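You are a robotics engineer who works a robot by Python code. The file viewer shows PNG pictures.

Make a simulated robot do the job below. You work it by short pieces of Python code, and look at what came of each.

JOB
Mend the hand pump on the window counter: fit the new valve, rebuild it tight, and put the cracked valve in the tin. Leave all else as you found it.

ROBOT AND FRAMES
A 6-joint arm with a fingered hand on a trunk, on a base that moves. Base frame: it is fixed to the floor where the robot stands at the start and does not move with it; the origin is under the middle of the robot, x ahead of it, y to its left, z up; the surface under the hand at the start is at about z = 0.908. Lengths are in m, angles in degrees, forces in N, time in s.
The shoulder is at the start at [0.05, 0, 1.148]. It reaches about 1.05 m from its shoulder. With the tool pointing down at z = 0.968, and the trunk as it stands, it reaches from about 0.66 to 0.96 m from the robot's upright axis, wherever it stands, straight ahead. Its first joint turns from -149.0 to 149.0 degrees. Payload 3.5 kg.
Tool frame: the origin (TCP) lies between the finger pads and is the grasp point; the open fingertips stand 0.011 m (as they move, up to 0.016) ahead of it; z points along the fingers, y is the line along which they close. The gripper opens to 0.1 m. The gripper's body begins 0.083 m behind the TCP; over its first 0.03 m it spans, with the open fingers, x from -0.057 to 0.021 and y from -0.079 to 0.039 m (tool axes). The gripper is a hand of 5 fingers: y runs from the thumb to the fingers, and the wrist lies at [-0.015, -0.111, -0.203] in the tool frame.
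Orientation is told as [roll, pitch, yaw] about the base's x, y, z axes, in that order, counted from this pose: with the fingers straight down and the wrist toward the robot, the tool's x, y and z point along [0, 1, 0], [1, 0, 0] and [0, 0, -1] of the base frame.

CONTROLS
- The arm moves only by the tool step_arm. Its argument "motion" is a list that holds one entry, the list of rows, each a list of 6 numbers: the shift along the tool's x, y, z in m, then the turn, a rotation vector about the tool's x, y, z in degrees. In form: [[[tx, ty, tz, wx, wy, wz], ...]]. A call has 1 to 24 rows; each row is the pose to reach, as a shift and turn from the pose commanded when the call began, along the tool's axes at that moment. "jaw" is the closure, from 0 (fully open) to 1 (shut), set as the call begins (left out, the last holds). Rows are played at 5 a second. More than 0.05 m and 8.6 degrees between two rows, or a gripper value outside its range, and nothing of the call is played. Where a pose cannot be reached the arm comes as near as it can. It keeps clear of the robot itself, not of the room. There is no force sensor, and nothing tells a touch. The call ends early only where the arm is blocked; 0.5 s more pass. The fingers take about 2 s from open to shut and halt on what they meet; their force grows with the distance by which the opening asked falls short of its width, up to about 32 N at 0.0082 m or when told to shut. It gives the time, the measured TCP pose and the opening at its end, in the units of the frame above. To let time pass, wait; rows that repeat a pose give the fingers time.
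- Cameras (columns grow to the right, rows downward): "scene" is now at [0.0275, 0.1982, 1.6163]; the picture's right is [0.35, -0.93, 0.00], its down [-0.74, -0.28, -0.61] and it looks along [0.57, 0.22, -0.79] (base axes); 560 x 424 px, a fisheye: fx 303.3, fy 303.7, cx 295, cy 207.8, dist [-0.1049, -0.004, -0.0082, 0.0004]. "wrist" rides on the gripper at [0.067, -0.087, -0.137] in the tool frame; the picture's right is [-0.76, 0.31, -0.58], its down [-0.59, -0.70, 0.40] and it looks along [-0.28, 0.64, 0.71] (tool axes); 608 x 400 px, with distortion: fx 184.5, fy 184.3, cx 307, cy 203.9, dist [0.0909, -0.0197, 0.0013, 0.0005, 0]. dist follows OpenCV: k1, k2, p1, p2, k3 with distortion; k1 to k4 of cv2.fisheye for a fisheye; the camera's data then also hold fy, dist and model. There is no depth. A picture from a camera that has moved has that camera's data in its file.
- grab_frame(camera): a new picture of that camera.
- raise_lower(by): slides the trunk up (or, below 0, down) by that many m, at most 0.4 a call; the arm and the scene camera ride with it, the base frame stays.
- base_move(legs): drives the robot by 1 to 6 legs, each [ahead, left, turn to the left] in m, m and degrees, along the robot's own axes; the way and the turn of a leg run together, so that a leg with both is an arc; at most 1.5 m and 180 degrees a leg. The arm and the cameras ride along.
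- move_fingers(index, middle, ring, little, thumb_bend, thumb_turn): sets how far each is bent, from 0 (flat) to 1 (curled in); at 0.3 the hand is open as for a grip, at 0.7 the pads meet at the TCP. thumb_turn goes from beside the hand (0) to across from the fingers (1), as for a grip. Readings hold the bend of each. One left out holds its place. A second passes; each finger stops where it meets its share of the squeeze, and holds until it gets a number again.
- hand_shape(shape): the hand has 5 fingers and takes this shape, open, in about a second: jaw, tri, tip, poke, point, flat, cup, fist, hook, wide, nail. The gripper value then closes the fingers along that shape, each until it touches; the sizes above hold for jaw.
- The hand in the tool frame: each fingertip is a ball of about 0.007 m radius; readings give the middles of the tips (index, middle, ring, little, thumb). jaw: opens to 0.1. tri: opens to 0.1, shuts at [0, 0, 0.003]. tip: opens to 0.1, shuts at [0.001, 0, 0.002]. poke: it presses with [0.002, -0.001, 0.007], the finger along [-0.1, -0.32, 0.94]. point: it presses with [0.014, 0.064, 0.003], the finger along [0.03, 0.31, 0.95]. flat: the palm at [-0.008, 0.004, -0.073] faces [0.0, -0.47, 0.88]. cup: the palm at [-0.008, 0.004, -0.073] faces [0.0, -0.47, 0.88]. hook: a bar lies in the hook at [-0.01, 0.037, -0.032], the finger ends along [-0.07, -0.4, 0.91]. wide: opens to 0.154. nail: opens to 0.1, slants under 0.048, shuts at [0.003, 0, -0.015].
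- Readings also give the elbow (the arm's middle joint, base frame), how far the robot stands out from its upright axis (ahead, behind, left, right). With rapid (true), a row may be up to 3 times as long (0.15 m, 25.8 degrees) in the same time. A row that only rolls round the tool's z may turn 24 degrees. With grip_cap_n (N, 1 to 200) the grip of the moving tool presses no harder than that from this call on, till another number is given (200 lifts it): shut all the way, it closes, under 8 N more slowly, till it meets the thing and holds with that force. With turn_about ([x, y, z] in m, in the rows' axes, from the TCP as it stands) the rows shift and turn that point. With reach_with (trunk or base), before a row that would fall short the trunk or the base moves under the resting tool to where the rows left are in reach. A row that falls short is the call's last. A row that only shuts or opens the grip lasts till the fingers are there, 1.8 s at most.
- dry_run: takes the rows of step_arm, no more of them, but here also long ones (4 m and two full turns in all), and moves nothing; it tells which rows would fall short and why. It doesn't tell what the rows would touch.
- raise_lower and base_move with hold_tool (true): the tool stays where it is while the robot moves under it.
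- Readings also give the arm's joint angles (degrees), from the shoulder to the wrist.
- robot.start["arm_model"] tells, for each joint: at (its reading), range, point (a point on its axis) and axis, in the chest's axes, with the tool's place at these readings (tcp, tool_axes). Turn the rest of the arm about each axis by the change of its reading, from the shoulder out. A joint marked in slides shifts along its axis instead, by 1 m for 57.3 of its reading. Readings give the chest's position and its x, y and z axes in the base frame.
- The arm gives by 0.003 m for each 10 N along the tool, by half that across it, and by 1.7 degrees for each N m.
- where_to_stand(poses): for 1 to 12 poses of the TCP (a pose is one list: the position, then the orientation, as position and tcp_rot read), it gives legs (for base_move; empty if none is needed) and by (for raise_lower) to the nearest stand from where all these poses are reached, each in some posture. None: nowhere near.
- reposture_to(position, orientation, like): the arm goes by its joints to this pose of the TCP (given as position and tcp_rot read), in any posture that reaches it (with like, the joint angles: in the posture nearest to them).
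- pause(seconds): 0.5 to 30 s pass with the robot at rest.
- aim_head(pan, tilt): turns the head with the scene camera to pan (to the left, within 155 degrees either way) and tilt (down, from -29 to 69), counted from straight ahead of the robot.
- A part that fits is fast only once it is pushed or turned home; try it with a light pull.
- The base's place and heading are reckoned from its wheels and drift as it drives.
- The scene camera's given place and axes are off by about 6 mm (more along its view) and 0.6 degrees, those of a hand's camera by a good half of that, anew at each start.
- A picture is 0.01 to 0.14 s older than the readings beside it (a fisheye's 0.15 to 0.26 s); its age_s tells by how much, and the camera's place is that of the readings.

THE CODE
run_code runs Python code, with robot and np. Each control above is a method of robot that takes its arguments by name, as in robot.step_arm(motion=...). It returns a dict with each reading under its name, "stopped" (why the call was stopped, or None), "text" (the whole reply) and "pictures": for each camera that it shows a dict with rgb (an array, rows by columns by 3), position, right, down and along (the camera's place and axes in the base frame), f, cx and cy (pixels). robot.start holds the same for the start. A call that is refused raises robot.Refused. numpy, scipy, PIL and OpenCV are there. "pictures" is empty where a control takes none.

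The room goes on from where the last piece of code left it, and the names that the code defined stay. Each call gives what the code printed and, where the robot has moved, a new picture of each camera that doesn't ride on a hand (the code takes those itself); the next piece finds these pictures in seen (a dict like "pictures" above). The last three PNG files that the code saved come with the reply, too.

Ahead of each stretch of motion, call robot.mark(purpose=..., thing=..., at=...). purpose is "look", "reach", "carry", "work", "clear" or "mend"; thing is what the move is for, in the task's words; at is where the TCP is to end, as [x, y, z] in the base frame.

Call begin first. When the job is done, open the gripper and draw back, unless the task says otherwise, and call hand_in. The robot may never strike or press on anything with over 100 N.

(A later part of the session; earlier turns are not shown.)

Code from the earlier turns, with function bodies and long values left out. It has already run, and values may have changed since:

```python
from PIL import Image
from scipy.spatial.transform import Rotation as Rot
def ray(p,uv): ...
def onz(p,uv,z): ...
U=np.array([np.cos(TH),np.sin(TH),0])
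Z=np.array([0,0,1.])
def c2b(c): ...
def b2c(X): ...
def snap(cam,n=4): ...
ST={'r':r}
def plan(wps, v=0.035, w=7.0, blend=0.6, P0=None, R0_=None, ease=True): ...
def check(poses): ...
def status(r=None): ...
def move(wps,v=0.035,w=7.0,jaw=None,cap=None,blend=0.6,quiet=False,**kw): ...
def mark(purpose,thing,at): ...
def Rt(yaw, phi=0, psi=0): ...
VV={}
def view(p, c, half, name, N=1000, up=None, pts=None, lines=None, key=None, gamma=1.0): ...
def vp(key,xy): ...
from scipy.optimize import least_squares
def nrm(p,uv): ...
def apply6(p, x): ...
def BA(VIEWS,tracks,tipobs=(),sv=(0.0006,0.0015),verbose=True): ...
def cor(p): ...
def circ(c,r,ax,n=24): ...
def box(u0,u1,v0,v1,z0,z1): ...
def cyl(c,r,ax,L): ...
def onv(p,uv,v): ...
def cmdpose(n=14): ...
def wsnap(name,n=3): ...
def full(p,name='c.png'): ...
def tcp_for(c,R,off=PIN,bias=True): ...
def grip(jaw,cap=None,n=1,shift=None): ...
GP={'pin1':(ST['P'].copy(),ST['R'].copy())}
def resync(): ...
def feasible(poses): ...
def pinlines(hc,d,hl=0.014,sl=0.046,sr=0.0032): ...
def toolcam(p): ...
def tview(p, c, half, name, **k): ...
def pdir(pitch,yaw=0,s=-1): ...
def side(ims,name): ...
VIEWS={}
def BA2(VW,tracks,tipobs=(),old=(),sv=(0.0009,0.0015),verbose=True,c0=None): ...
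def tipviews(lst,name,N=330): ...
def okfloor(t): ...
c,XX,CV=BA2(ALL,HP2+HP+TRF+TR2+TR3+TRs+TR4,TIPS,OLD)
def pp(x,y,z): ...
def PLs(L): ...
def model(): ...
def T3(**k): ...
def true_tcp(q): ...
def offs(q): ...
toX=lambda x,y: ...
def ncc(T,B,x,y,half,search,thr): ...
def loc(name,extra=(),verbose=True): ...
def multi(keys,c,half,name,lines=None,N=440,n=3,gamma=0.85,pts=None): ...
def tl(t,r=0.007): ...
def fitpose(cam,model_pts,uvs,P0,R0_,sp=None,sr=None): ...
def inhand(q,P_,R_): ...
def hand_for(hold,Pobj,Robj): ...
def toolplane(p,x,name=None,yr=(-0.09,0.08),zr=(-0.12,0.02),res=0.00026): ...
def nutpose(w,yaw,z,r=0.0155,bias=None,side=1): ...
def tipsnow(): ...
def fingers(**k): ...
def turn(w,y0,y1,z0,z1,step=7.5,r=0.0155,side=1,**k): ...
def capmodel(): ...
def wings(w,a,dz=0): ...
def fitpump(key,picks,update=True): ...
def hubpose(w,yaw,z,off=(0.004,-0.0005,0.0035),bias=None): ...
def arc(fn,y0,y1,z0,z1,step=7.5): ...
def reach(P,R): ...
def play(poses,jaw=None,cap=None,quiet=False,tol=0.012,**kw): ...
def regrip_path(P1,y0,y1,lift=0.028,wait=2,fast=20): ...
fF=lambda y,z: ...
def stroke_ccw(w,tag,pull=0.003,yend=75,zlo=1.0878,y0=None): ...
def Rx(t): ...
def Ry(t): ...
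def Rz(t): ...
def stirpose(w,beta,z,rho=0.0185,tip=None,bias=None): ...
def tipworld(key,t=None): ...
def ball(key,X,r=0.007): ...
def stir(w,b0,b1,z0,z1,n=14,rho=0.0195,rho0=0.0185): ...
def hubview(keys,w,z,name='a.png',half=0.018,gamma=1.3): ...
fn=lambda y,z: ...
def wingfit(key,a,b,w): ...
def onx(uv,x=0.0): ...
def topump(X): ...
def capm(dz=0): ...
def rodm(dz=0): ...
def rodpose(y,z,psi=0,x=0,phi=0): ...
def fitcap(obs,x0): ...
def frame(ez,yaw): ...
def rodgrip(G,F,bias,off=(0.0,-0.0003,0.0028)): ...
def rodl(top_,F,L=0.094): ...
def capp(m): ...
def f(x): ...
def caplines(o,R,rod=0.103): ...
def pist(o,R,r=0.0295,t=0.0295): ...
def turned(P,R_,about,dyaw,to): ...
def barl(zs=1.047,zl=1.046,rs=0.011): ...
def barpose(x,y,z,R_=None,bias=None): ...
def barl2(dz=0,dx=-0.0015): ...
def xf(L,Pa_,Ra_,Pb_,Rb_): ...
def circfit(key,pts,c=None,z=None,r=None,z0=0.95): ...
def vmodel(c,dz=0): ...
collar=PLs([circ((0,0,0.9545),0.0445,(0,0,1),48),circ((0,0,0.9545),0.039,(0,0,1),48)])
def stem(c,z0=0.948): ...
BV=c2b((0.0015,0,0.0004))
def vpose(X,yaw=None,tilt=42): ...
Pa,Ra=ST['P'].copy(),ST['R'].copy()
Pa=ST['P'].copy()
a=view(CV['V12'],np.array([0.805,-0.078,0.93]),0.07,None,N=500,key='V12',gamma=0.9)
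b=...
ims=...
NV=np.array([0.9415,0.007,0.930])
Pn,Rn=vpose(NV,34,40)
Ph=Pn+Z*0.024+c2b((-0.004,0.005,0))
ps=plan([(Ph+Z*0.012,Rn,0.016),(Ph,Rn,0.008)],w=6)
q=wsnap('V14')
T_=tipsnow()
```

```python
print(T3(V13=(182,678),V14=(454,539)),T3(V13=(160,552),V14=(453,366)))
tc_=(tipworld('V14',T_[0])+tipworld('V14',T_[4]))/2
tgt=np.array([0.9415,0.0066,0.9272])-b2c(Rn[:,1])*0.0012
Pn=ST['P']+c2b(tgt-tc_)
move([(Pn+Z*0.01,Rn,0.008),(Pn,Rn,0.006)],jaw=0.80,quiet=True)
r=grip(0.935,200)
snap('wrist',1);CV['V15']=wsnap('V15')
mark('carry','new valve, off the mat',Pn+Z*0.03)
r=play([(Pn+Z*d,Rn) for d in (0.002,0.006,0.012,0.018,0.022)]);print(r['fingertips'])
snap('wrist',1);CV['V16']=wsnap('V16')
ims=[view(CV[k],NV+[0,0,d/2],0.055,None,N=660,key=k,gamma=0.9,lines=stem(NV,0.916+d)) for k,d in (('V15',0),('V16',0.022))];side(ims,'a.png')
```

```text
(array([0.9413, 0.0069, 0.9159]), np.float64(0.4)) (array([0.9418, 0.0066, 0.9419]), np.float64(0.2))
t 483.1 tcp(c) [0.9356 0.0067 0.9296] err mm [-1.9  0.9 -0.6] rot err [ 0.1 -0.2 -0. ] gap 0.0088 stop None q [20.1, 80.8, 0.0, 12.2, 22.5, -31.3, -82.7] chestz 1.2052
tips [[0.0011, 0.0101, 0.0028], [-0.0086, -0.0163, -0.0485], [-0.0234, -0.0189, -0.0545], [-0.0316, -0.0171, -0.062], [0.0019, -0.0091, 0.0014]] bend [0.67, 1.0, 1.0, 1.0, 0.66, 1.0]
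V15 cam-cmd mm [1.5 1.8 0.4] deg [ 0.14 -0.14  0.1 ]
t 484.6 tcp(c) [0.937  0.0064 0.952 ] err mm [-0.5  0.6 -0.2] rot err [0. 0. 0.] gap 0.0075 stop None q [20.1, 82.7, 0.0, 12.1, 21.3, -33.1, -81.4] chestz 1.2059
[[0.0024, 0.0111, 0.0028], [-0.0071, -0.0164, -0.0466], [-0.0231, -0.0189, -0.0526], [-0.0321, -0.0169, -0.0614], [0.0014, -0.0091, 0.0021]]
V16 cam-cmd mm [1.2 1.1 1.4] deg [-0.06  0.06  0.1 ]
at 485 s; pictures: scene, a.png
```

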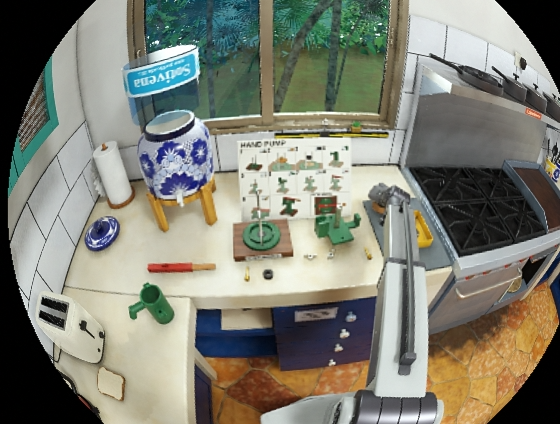

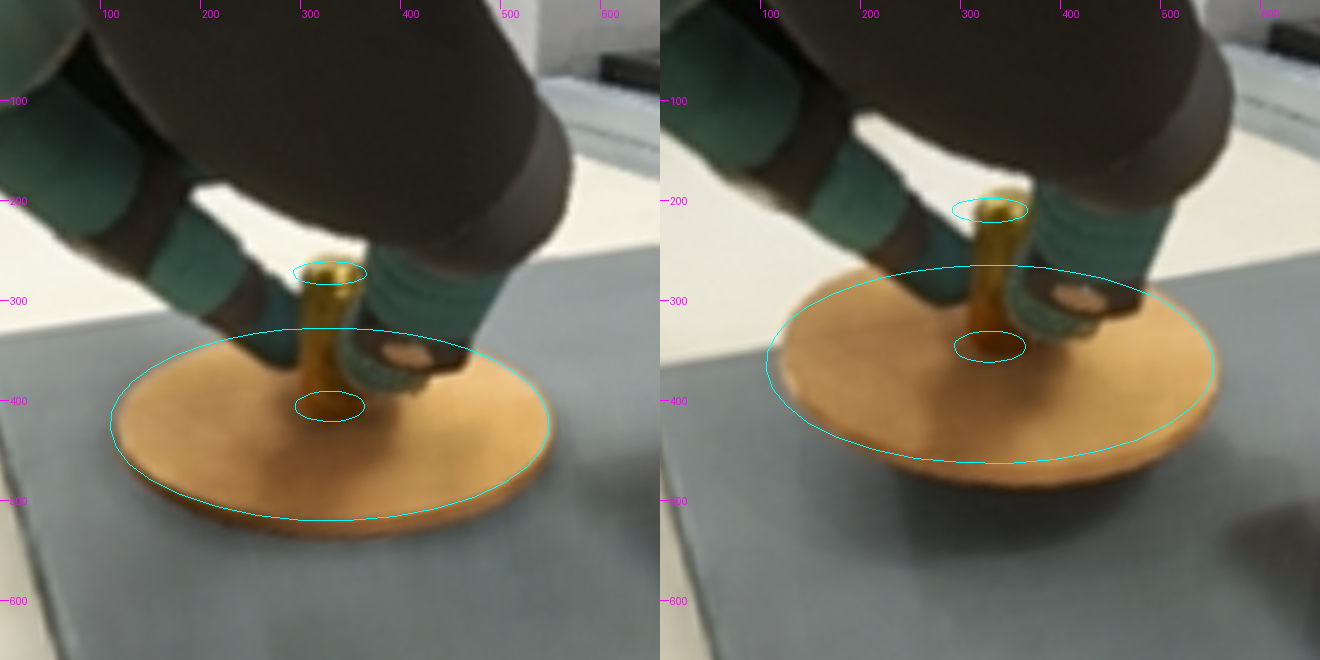

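```python
PIN_=np.array([0.0018,0.001,0.0025])
w=[vpose((0.925,0.005,0.995),32,40)+(0.02,),vpose((0.79,0.05,1.04),16,40)+(0.035,),vpose((0.772,0.20,1.048),0,40)+(0.04,),vpose((0.718,0.38,1.025),0,40)+(0.04,),vpose((0.724,0.542,1.0),0,40)+(0.035,),vpose((0.836,0.542,0.99),0,40)+(0.028,),vpose((0.8395,0.476,0.986),0,40)+(0.015,)]
mark('carry','new valve, into its seat',vpose((0.8395,0.473,0.96),0,40)[0])
ps=plan(w,blend=0.8);print(check(ps));r=play(ps);print(r['fingertips'])
snap('wrist',1);wsnap('V17');q=loc('V17')
view(q,pp(0,0,0.968),0.055,'a.png',N=1000,key='V17',gamma=0.8,lines=collar)
```

```text
rows 30; pan -38..20 lift 83..91 slide 1.5..12.0 r4 -52..21 pitch -78..-34 r6 -81..31
t 491.6 tcp(c) [0.8368 0.4767 0.9888] err mm [-0.2  0.4  0.1] rot err [ 0.1 -0.1 -0.1] gap 0.0062 stop None q [-28.4, 85.6, 0.0, 10.6, -51.2, -69.9, 25.5] chestz 1.2061
[[0.0003, 0.0109, 0.0025], [-0.0077, -0.0112, -0.0337], [-0.0241, -0.0172, -0.0412], [-0.0329, -0.0154, -0.0487], [0.0002, -0.0114, 0.003]]
V17 cam-cmd mm [1.1 0.9 1.3] deg [ 0.14 -0.03  0.23]
V17 n 156 med px 0.13 true-cmd mm [0.8 0.7 1.4] deg [ 0.11 -0.03  0.1 ]
at 492 s; pictures: scene, a.png
```

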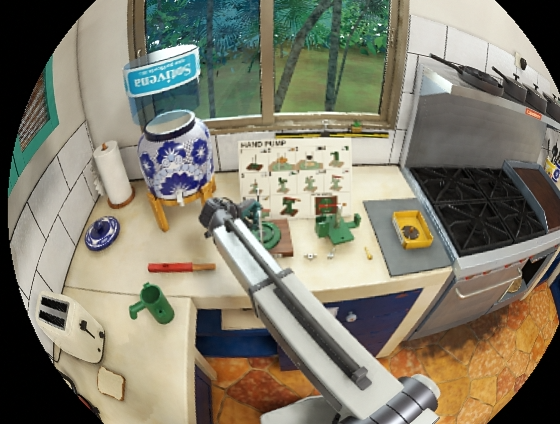

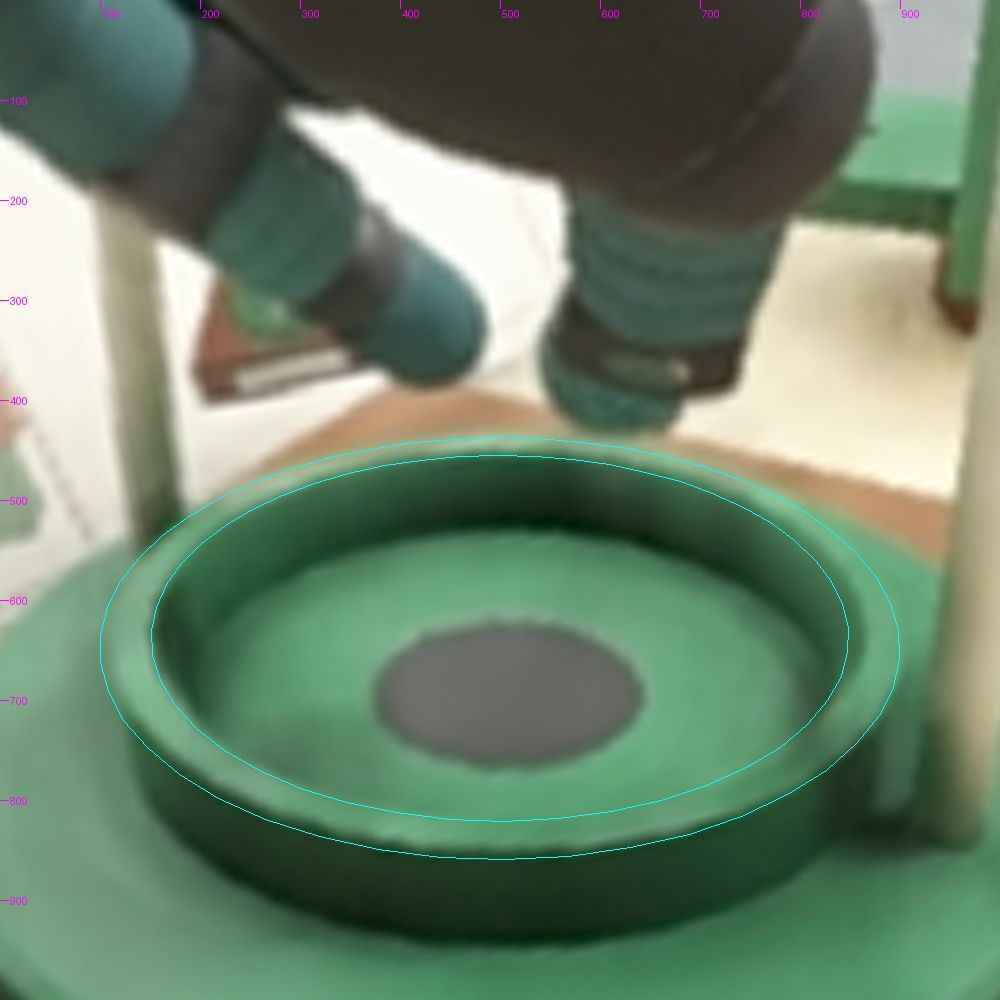

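```python
CV['sv17']=cor(snap('scene',8))
Image.fromarray(CV['sv17']['rgb']).crop((130,150,480,424)).resize((1400,1096),Image.BICUBIC).save('a.png')
Image.fromarray(CV['V17']['rgb']).resize((1216,800),Image.BICUBIC).save('b.png')
```

```text
at 492 s; pictures: a.png, b.png
```

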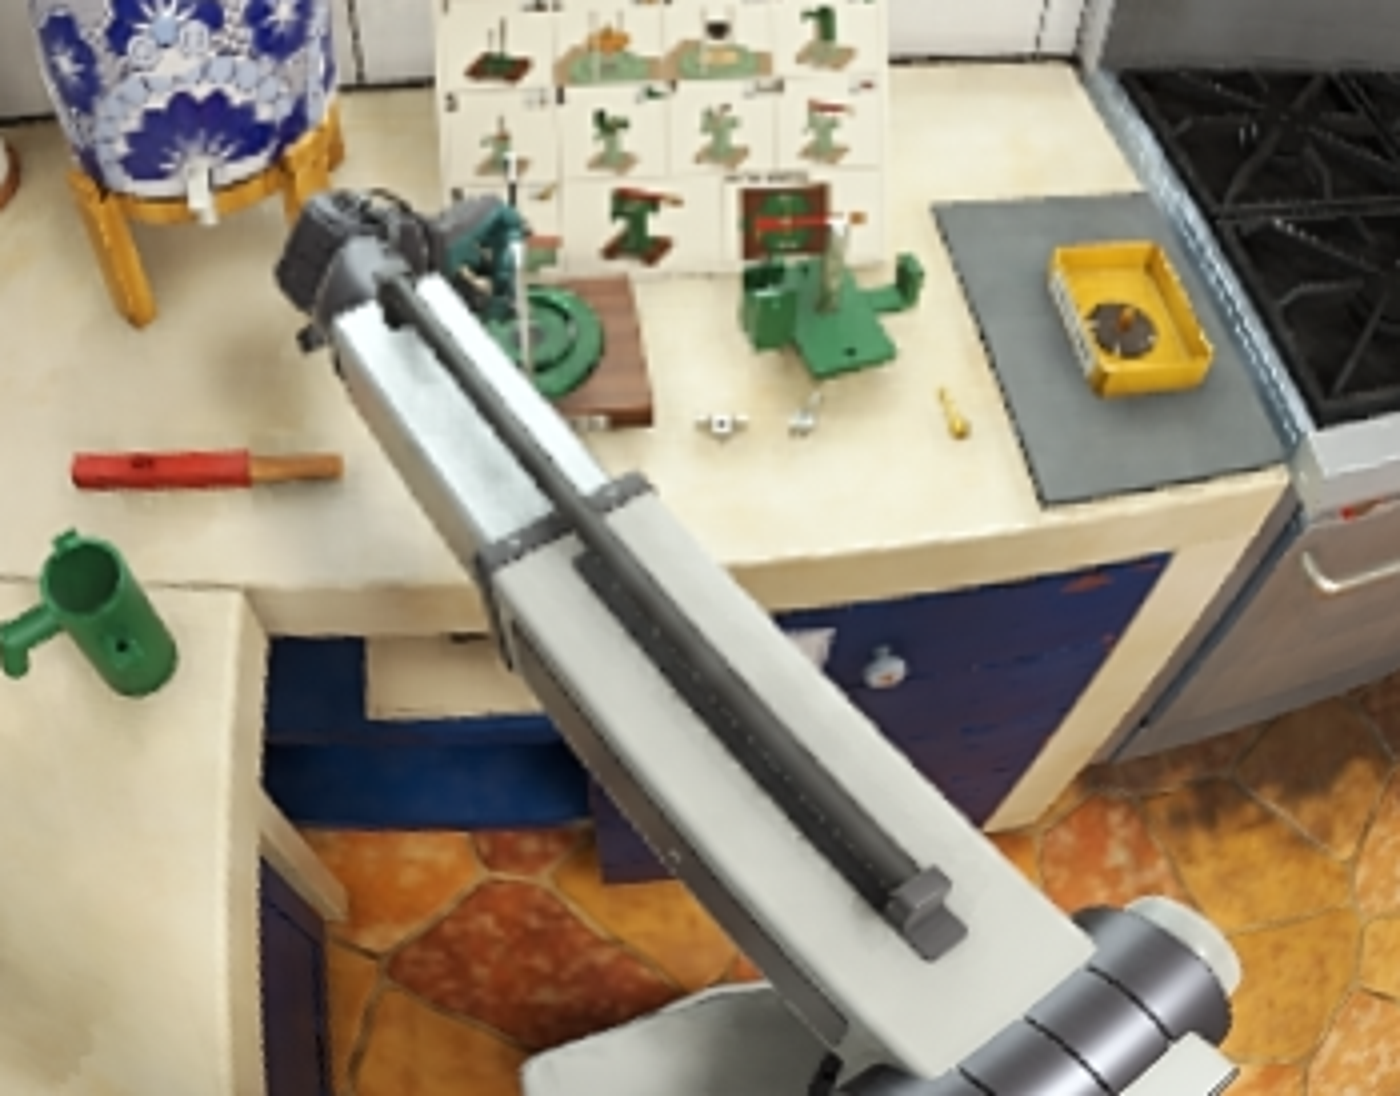

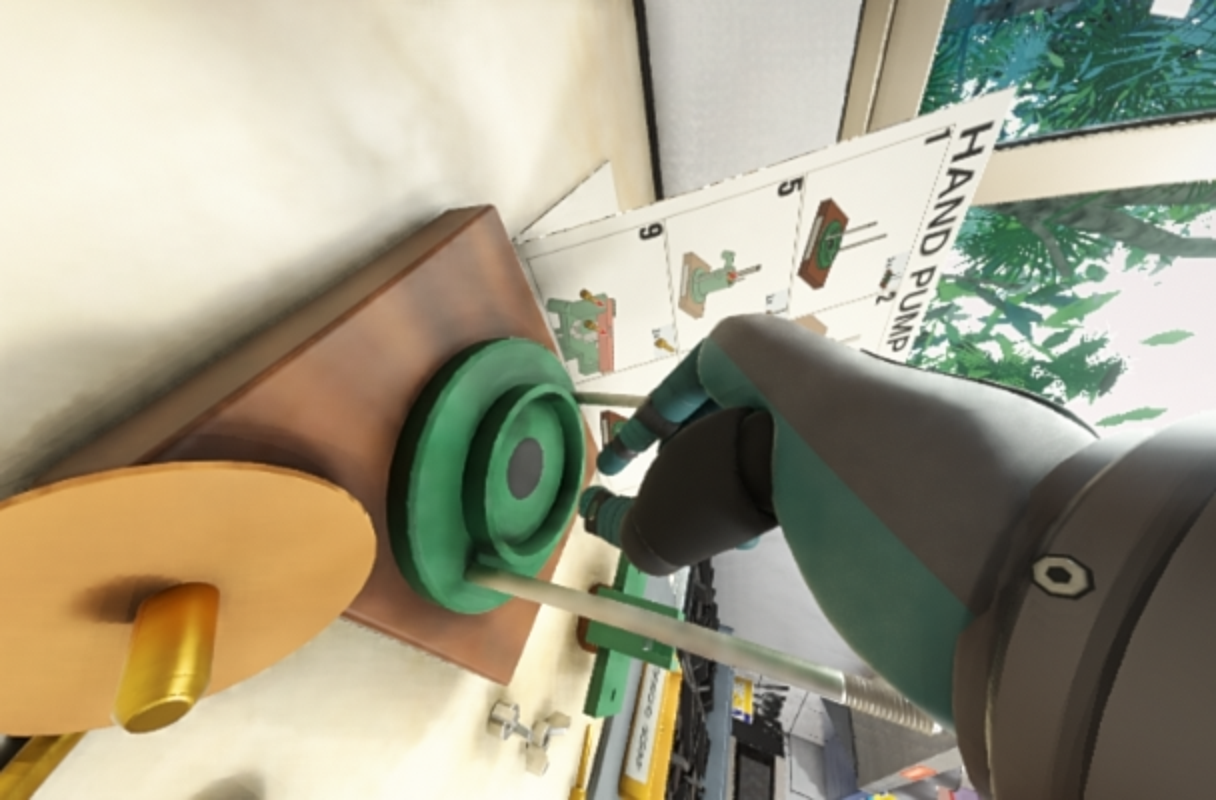

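```python
q=CV['V17']
view(q,np.array([0.745,0.555,0.925]),0.075,'a.png',N=1000,key='V17v',gamma=0.9,up=U.copy(),lines=PLs(box(-0.078,0.078,-0.099,0.099,0.9035,0.9295)))
```

```text
at 492 s; pictures: a.png
```

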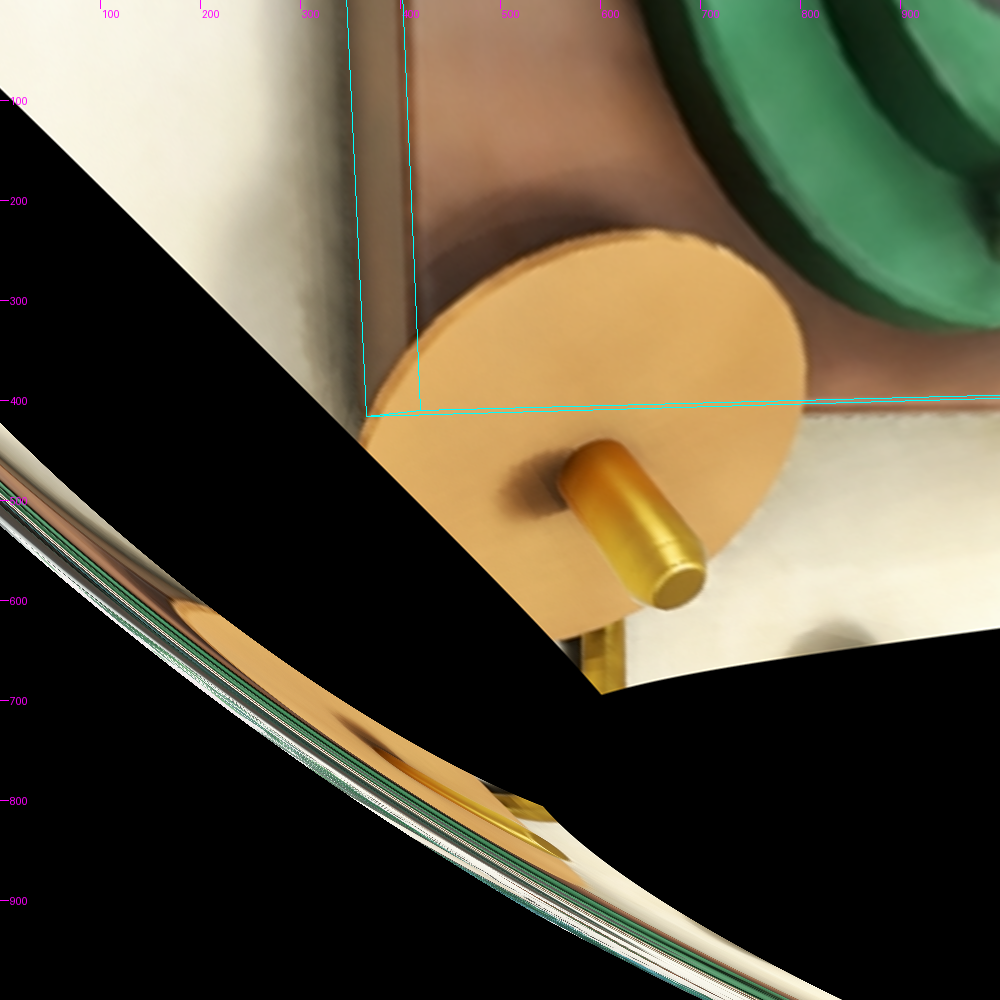

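```python
def valvefit(obs,x0,r=0.0368,Ls=0.026):
    def un(x): 
        n=np.array([x[3],x[4],1.0]);return x[:3],n/np.linalg.norm(n)
    def f(x):
        c,n=un(x);e=[]
        for key,rim,top_,base in obs:
            p=VV[key][0];o_=b2c(np.array(p['position']))
            for xy in rim:
                d=b2c(ray(p,vp(key,xy)[1]));t=((c-o_)@n)/(d@n);e.append((np.linalg.norm(o_+t*d-c)-r)*1000)
            for xy,X in ((top_,c+n*Ls),(base,c)):
                if xy is not None:
                    d=b2c(ray(p,vp(key,xy)[1]));d/=np.linalg.norm(d);e+=list(np.cross(X-o_,d)*1000)
        return np.array(e)
    s=least_squares(f,x0,x_scale=[.001]*3+[.02]*2);c,n=un(s.x);print('c',c,'n',n,'tilt %.1f'%np.degrees(np.arccos(n[2])),'res',np.round(s.fun,1));return c,n
def valvel(c,n): return [circ(c,0.0368,n,48),circ(c-n*0.004,0.0368,n,48),circ(c,0.006,n),circ(c+n*0.026,0.004,n),circ(c+n*0.022,0.006,n)]
vc,vn=valvefit([('V17v',[(378,425),(422,350),(482,287),(560,247),(640,235),(720,248),(775,290),(803,360),(794,440),(765,500),(735,540),(640,615),(570,638)],(677,585),(594,478))],[0.75,0.55,0.925,-0.5,0])
view(q,np.array([0.745,0.555,0.925]),0.075,'a.png',N=800,key='V17w',gamma=0.9,up=U.copy(),lines=valvel(vc,vn))
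print('lowest',min(x[2] for x in valvel(vc,vn)[1]))
```

```text
c [0.7494 0.5416 0.9297] n [-0.5456 -0.0064  0.838 ] tilt 33.1 res [-0.8 -0.3  0.7  0.7  0.1  0.1 -0.1 -0.2 -0.1 -0.1  0.1  0.3 -0.7  0.1
  0.3 -0.2 -0.1  1.  -0.6]
lowest 0.9062644024550061
at 492 s; pictures: a.png
```

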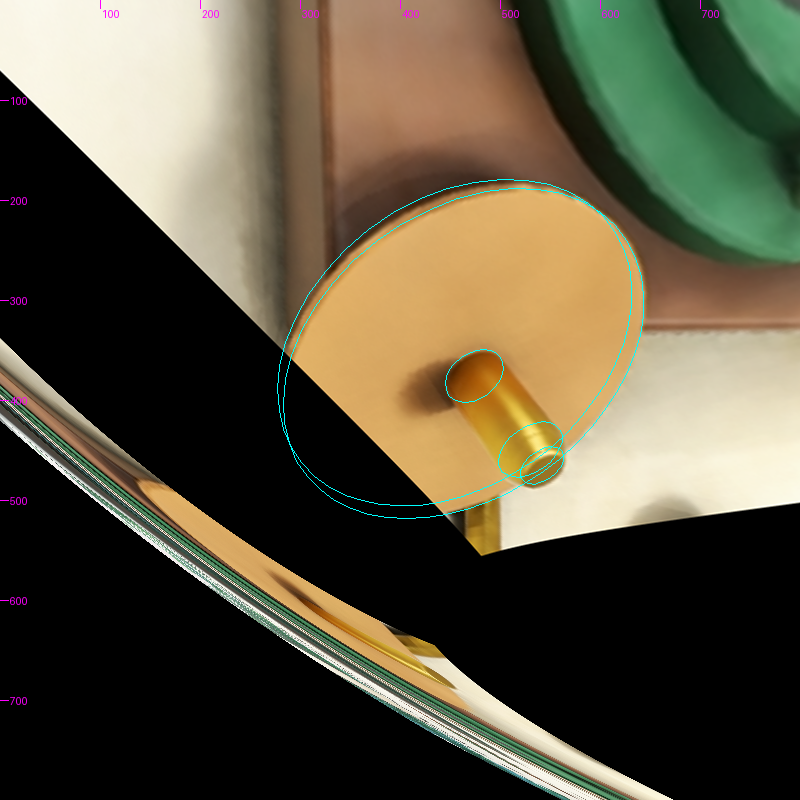

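```python
import inspect
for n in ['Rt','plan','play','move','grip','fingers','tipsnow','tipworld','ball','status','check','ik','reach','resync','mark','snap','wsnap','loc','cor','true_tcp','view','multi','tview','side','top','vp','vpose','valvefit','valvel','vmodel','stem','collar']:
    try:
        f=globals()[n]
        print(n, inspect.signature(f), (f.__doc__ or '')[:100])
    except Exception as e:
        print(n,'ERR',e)
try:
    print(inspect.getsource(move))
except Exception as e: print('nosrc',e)
print(GP.keys())
print(PIN_,BV)
status()
```

```text
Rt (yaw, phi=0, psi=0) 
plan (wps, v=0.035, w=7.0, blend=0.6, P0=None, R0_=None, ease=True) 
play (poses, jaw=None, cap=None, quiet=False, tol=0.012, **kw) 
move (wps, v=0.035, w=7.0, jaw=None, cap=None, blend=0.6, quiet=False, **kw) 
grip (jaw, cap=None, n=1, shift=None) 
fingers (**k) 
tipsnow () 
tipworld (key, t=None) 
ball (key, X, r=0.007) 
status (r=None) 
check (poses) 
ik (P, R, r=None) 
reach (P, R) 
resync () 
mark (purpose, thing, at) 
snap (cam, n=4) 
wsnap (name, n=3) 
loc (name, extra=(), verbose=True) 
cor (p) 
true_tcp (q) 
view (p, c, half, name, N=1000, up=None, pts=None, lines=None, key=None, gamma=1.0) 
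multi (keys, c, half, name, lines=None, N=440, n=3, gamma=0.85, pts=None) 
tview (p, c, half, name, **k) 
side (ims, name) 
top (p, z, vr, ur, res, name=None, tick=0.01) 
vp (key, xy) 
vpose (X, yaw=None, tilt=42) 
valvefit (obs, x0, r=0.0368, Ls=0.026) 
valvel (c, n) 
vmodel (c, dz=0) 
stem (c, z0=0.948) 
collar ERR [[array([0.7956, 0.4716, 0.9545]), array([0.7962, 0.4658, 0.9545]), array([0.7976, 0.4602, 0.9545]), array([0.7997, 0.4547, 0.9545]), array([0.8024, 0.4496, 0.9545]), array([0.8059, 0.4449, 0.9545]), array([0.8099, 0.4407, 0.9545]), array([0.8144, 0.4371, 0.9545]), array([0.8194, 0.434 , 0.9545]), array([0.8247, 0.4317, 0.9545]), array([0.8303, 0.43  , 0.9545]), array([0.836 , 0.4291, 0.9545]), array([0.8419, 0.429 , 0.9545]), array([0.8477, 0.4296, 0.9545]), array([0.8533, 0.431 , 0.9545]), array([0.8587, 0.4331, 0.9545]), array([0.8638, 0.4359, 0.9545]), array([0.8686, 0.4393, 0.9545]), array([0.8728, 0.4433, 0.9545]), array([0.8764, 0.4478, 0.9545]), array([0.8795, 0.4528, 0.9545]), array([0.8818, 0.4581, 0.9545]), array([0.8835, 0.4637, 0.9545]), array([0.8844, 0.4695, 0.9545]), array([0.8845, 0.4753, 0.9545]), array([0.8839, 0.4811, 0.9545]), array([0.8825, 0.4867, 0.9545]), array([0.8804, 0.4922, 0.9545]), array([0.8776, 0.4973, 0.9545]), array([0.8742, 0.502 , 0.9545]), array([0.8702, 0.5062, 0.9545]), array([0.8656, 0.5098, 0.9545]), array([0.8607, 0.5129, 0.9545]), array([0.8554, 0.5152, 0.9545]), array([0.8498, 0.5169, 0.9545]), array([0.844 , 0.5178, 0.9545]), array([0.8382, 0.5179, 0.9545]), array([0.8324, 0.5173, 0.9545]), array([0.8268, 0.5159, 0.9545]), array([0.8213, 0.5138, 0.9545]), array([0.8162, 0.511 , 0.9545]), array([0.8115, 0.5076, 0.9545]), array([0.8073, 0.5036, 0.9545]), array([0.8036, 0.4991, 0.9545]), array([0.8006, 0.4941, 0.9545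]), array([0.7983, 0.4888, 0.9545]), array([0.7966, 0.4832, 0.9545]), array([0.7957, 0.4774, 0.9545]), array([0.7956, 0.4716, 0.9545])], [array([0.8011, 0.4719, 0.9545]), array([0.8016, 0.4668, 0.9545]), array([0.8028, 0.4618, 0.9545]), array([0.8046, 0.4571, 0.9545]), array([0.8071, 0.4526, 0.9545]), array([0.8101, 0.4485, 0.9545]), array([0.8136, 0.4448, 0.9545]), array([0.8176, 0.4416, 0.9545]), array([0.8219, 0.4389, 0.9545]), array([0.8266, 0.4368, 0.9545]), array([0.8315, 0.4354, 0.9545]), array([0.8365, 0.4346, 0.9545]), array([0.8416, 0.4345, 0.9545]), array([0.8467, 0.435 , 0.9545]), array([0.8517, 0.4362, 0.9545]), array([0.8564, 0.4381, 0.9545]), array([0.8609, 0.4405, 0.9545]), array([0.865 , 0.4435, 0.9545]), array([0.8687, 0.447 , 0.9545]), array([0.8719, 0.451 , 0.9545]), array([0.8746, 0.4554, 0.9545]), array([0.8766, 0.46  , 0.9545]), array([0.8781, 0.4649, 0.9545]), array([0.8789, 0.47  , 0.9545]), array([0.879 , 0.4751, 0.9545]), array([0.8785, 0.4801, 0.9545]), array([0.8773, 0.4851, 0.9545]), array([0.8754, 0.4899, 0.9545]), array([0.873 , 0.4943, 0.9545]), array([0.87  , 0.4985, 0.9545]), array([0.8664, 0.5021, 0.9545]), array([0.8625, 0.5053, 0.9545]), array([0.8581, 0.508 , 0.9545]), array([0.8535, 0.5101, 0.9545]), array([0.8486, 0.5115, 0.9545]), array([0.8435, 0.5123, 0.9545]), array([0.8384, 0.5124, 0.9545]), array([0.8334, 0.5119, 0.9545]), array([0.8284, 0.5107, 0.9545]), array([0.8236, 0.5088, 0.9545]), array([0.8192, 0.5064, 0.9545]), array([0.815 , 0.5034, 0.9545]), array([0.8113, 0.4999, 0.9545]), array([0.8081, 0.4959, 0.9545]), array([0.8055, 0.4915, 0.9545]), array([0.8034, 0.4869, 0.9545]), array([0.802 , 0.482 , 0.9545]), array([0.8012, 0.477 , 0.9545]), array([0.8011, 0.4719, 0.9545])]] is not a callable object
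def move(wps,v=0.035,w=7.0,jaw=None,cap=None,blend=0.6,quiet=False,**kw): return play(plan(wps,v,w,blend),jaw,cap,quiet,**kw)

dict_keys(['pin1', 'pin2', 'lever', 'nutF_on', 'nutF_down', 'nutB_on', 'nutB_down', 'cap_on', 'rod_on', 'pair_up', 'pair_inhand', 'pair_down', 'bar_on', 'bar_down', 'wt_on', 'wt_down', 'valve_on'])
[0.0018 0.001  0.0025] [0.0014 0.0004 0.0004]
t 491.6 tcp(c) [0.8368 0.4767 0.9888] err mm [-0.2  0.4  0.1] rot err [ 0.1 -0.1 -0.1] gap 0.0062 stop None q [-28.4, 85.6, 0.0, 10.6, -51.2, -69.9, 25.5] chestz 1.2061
at 492 s; pictures: none, as the robot has not moved
```

```python
ps=cor(snap('scene'));Image.fromarray(ps['rgb']).resize((1120,848),Image.LANCZOS).save('s.png')
vc=np.array((0.7494,0.5416,0.9297));vn=np.array((-0.546,-0.006,0.838))
a=view(ps,(0.77,0.52,0.94),0.12,None,N=700,key='S1',lines=valvel(vc,vn),gamma=0.8)
pw=wsnap('V20');
b=view(pw,(0.77,0.52,0.94),0.12,None,N=700,key='V20',lines=valvel(vc,vn),gamma=0.8)
side([a,b],'a.png')
Image.fromarray(pw['rgb']).resize((1216,800),Image.LANCZOS).save('w.png')
```

```text
V20 cam-cmd mm [1.1 0.9 1.3] deg [ 0.14 -0.03  0.23]
at 492 s; pictures: s.png, a.png, w.png
```

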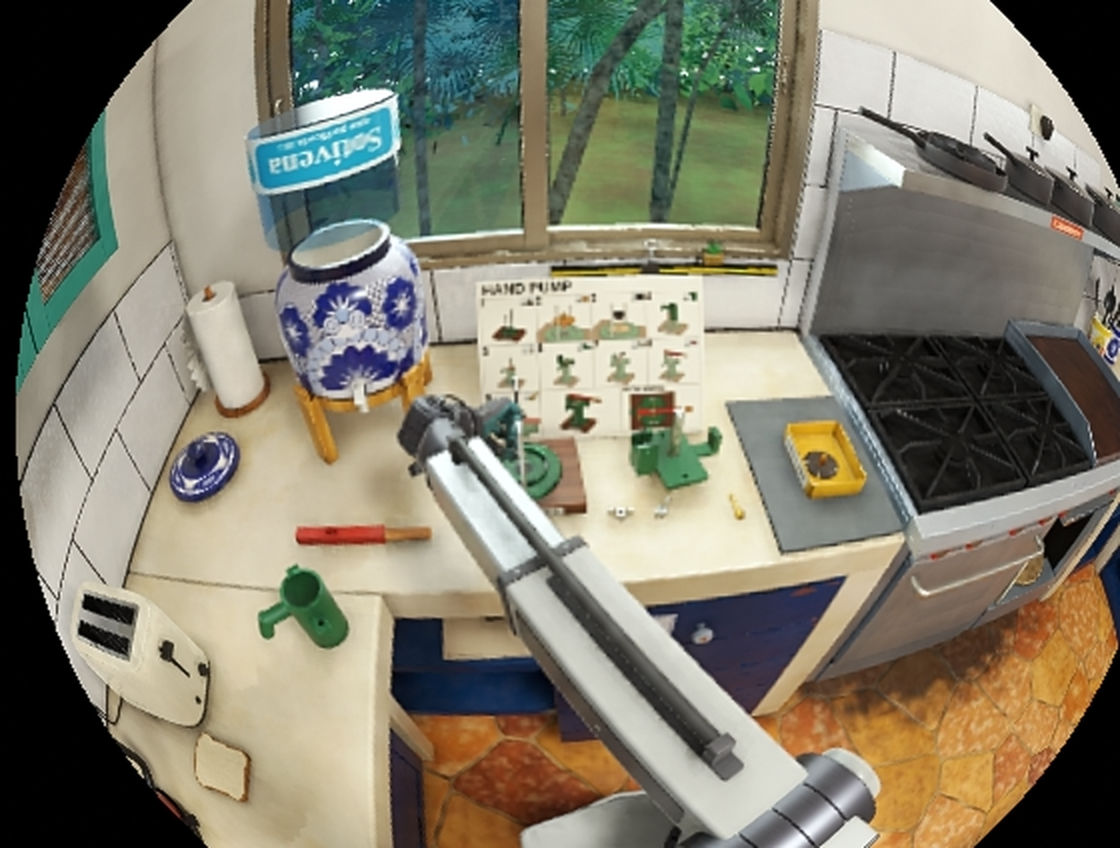

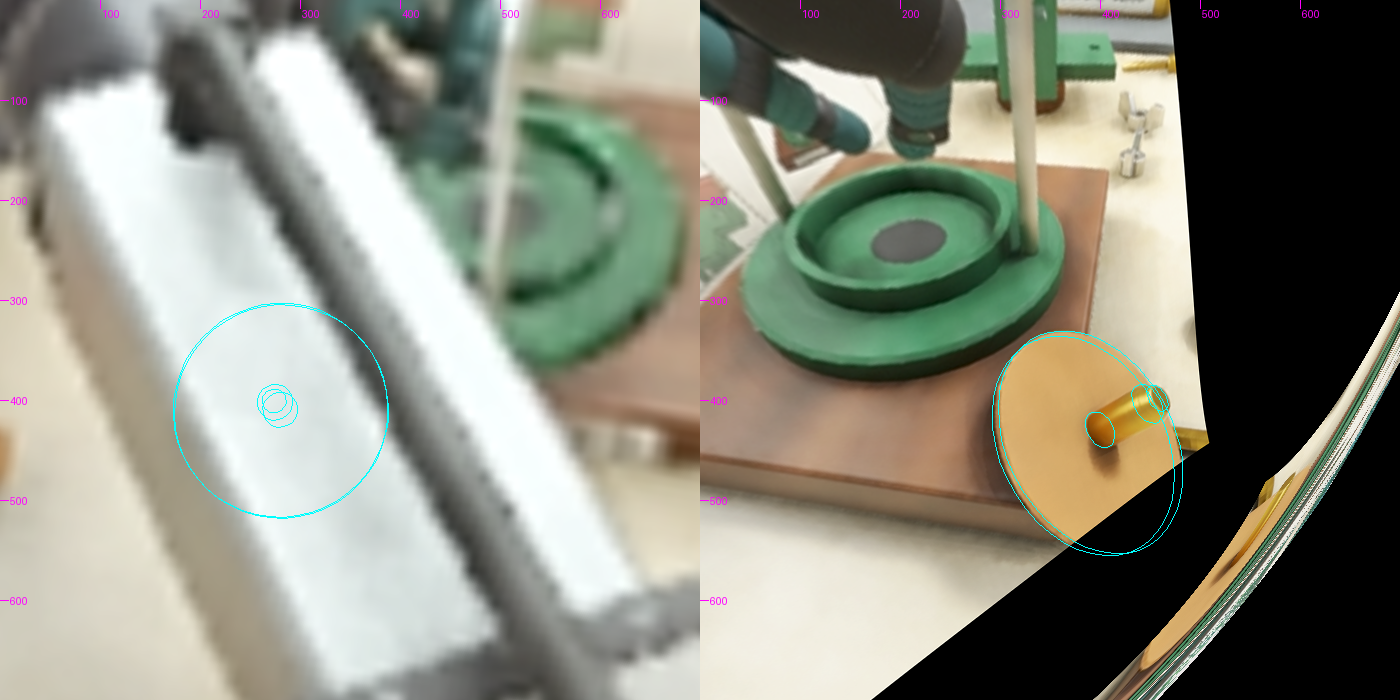

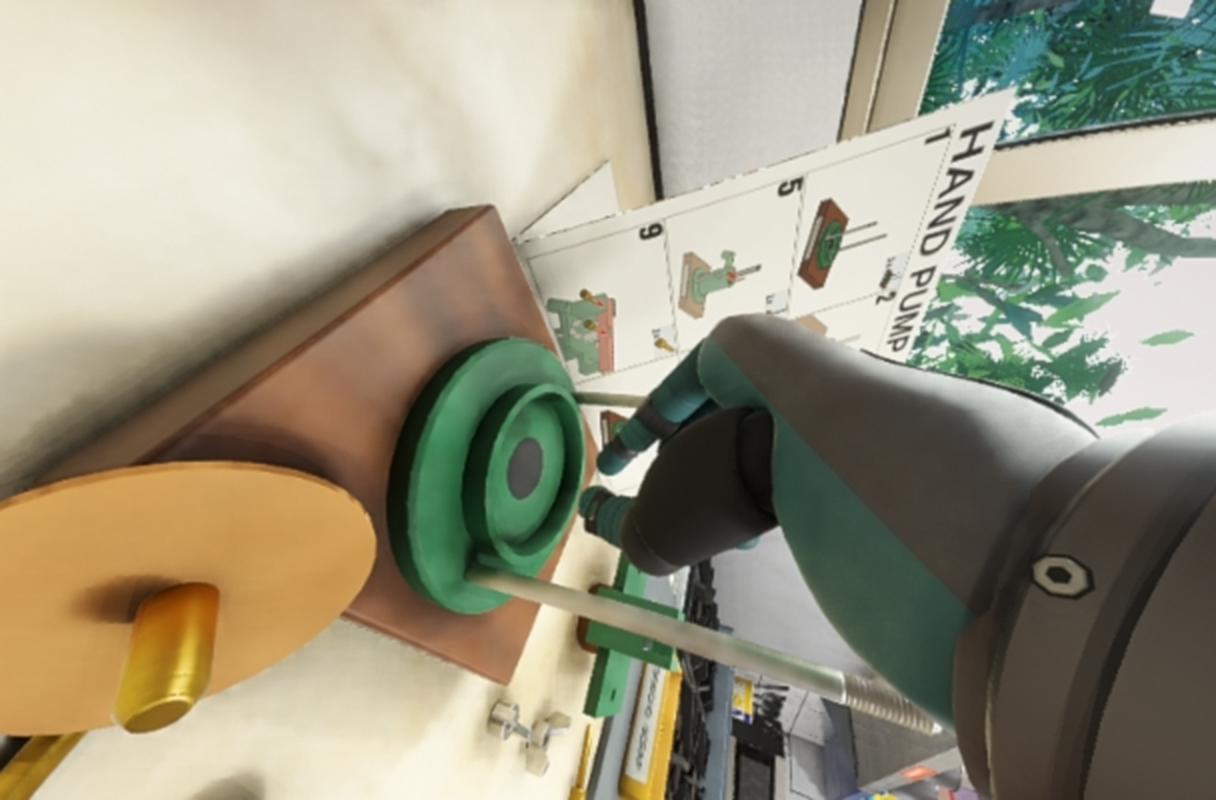

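```python
import linecache
ks=[k for k in linecache.cache if not k.endswith('.py')]
for k in ['V3','V4','V5','V6','V8','V9','V10','V11','V14','V15','V16','V17']:
    if k in VIEWS: print(k,VIEWS[k]['tips'].tolist())
ims=[]
for k in ['V9','V10','V11','V15','V16','V17']:
    p=VIEWS[k]
    ims.append(tview(p,np.array([0,0,0.0]),0.05,None,N=460,gamma=0.7,key='tmp'))
o=Image.new('RGB',(1380,920))
for i,im in enumerate(ims): o.paste(im,(460*(i%3),460*(i//3)))
o.save('a.png')
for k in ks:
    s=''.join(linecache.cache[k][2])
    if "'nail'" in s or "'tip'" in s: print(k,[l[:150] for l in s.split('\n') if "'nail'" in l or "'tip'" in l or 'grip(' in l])
```

```text
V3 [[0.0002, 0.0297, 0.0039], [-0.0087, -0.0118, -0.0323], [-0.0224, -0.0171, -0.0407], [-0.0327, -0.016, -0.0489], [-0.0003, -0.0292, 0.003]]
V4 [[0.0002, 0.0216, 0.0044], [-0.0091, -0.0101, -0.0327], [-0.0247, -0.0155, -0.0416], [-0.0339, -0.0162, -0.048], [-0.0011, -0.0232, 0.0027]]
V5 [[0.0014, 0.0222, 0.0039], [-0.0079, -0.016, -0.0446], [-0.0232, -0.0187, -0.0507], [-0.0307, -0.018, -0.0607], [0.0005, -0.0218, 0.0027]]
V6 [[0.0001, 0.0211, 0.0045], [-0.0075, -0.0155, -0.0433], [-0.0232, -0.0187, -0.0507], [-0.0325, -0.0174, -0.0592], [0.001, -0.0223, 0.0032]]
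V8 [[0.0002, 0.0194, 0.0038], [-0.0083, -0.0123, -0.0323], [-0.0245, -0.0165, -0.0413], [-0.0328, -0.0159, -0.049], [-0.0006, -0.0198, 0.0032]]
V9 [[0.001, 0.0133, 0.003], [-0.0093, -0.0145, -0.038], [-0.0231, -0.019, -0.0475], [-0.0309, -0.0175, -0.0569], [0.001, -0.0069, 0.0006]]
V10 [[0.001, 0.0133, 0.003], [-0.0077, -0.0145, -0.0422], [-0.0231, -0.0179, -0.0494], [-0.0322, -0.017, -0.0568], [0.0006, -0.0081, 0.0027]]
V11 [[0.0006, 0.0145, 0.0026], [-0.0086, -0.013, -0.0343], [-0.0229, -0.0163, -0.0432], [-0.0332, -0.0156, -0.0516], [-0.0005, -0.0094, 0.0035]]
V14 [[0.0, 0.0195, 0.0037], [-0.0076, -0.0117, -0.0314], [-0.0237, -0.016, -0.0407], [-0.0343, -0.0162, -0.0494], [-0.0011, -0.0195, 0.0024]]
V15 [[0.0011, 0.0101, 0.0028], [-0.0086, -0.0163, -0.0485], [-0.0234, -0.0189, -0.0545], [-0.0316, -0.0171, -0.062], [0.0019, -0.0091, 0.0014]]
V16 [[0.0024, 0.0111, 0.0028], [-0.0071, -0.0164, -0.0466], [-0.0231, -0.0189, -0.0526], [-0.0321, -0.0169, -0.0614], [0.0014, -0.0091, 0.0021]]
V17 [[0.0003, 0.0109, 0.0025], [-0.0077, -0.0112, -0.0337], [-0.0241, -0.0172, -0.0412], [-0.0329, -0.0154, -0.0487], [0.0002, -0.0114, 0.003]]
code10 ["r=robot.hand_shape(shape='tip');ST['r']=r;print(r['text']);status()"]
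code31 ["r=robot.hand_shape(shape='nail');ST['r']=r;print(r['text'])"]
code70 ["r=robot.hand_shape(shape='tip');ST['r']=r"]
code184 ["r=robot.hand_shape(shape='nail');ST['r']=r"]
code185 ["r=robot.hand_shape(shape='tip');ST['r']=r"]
at 492 s; pictures: a.png
```

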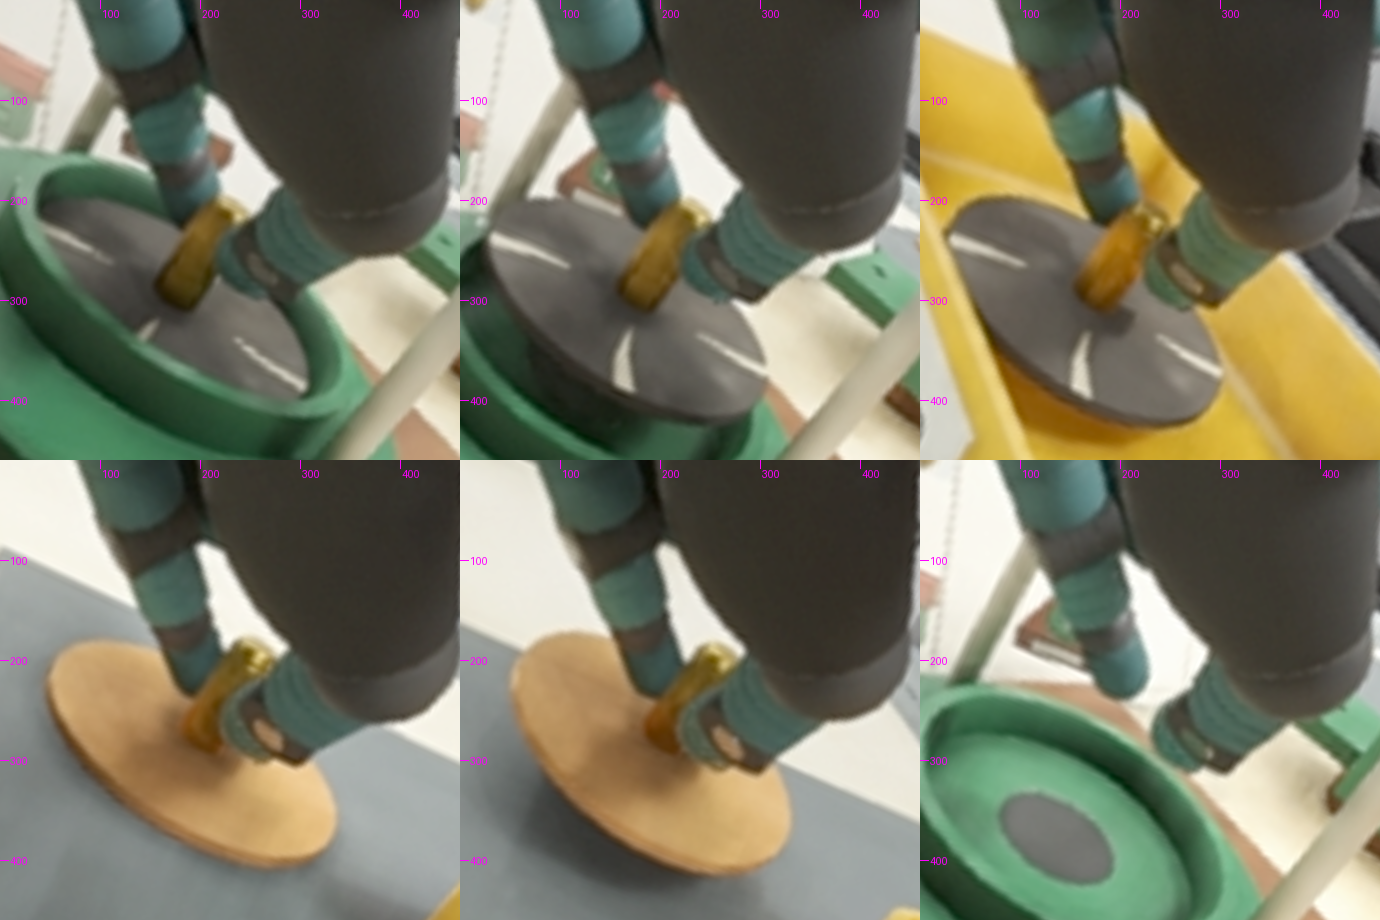

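```python
def tiltR(n):
    n=np.array(n,float)/np.linalg.norm(n);nb=c2b(n);ax=np.cross(Z,nb);s=np.linalg.norm(ax)
    return np.eye(3) if s<1e-9 else Rot.from_rotvec(ax/s*np.arctan2(s,nb@Z)).as_matrix()
print(c2b((0,0,0)),c2b((1,0,0)),U)
def npose(X,n,yaw,tilt=40):
    R_=tiltR(n)@Rt(yaw)@Ry(-tilt);return c2b(X)-R_@PIN_-BV,R_
Ph,Rh=npose(vc+vn*0.046,vn,-25)
print('cam',b2c(Ph+Rh@np.array([0.067,-0.087,-0.137])),'wrist',b2c(Ph+Rh@np.array([-0.015,-0.111,-0.203])))
mark('mend','new valve, fallen on the board',npose(vc+vn*0.0145,vn,-25)[0])
w=[vpose((0.838,0.545,0.995),0,40)+(0.022,),npose((0.765,0.552,1.005),(vn+[0,0,1])/2,-12)+(0.025,),(Ph,Rh,0.015)]
ps=plan(w,blend=0.6);print(check(ps));r=play(ps,jaw=0.76,cap=6)
snap('wrist',1);wsnap('V21');q=loc('V21');CV.setdefault('V21',q);T_=tipsnow();print(T_[[0,4]])
view(q,vc+vn*0.015,0.06,'a.png',N=1000,key='V21',gamma=0.9,lines=valvel(vc,vn)+[ball('V21',tipworld('V21',t)) for t in T_[[0,4]]])
```

```text
[0. 0. 0.] [0.9542 0.299  0.    ] [0.9542 0.299  0.    ]
cam [0.6696 0.7047 1.0119] wrist [0.5878 0.6958 1.0818]
rows 12; pan -43..-29 lift 78..86 slide 7.9..12.1 r4 -70..-51 pitch -88..-70 r6 26..79
t 494.9 tcp(c) [0.7204 0.543  0.9695] err mm [-0.1  1.1 -0.5] rot err [-0.1 -0.1 -0.2] gap 0.0252 stop None q [-43.0, 78.6, 0.0, 8.0, -70.3, -87.9, 79.1] chestz 1.2061
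V21 cam-cmd mm [1.3 2.1 1.8] deg [-0.09 -0.04 -0.06]
V21 n 329 med px 0.12 true-cmd mm [1.4 0.3 2. ] deg [-0.22 -0.05 -0.15]
[[ 0.0007  0.0188  0.0037]
 [ 0.0013 -0.0196  0.0023]]
at 495 s; pictures: scene, a.png
```

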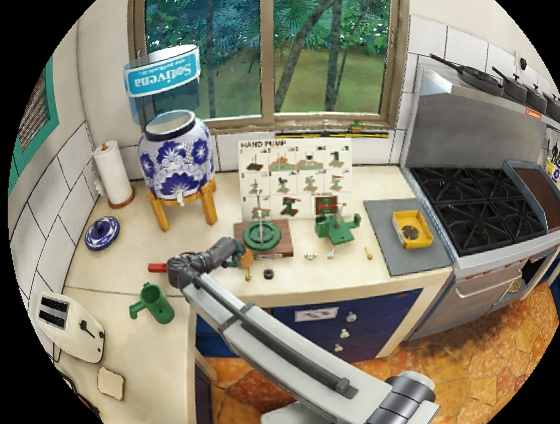

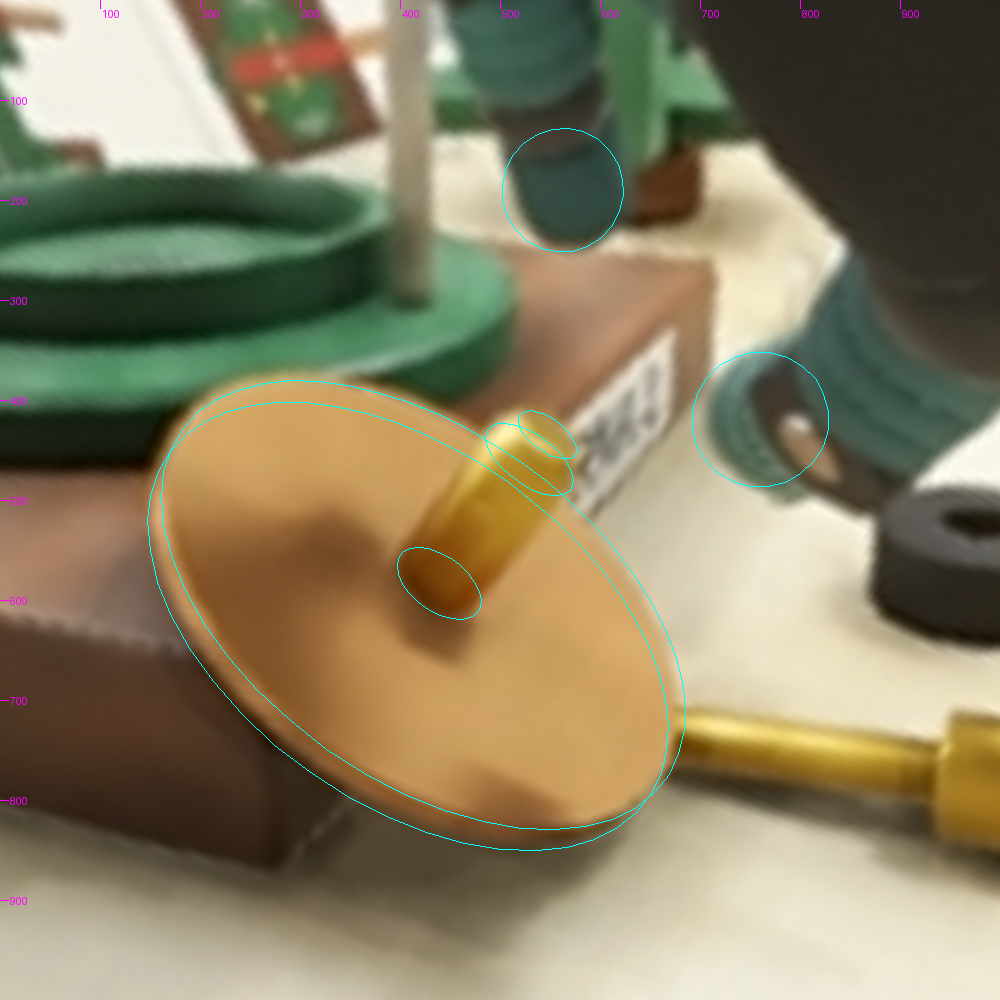

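```python
loc('V20')
a=view(CV['V20'],vc+vn*0.01,0.05,None,N=700,key='V20',gamma=0.9)
b=view(CV['V21'],vc+vn*0.01,0.05,None,N=700,key='V21',gamma=0.9)
side([a,b],'a.png')
```

```text
V20 n 157 med px 0.13 true-cmd mm [0.8 0.7 1.3] deg [ 0.11 -0.04  0.1 ]
at 495 s; pictures: a.png
```

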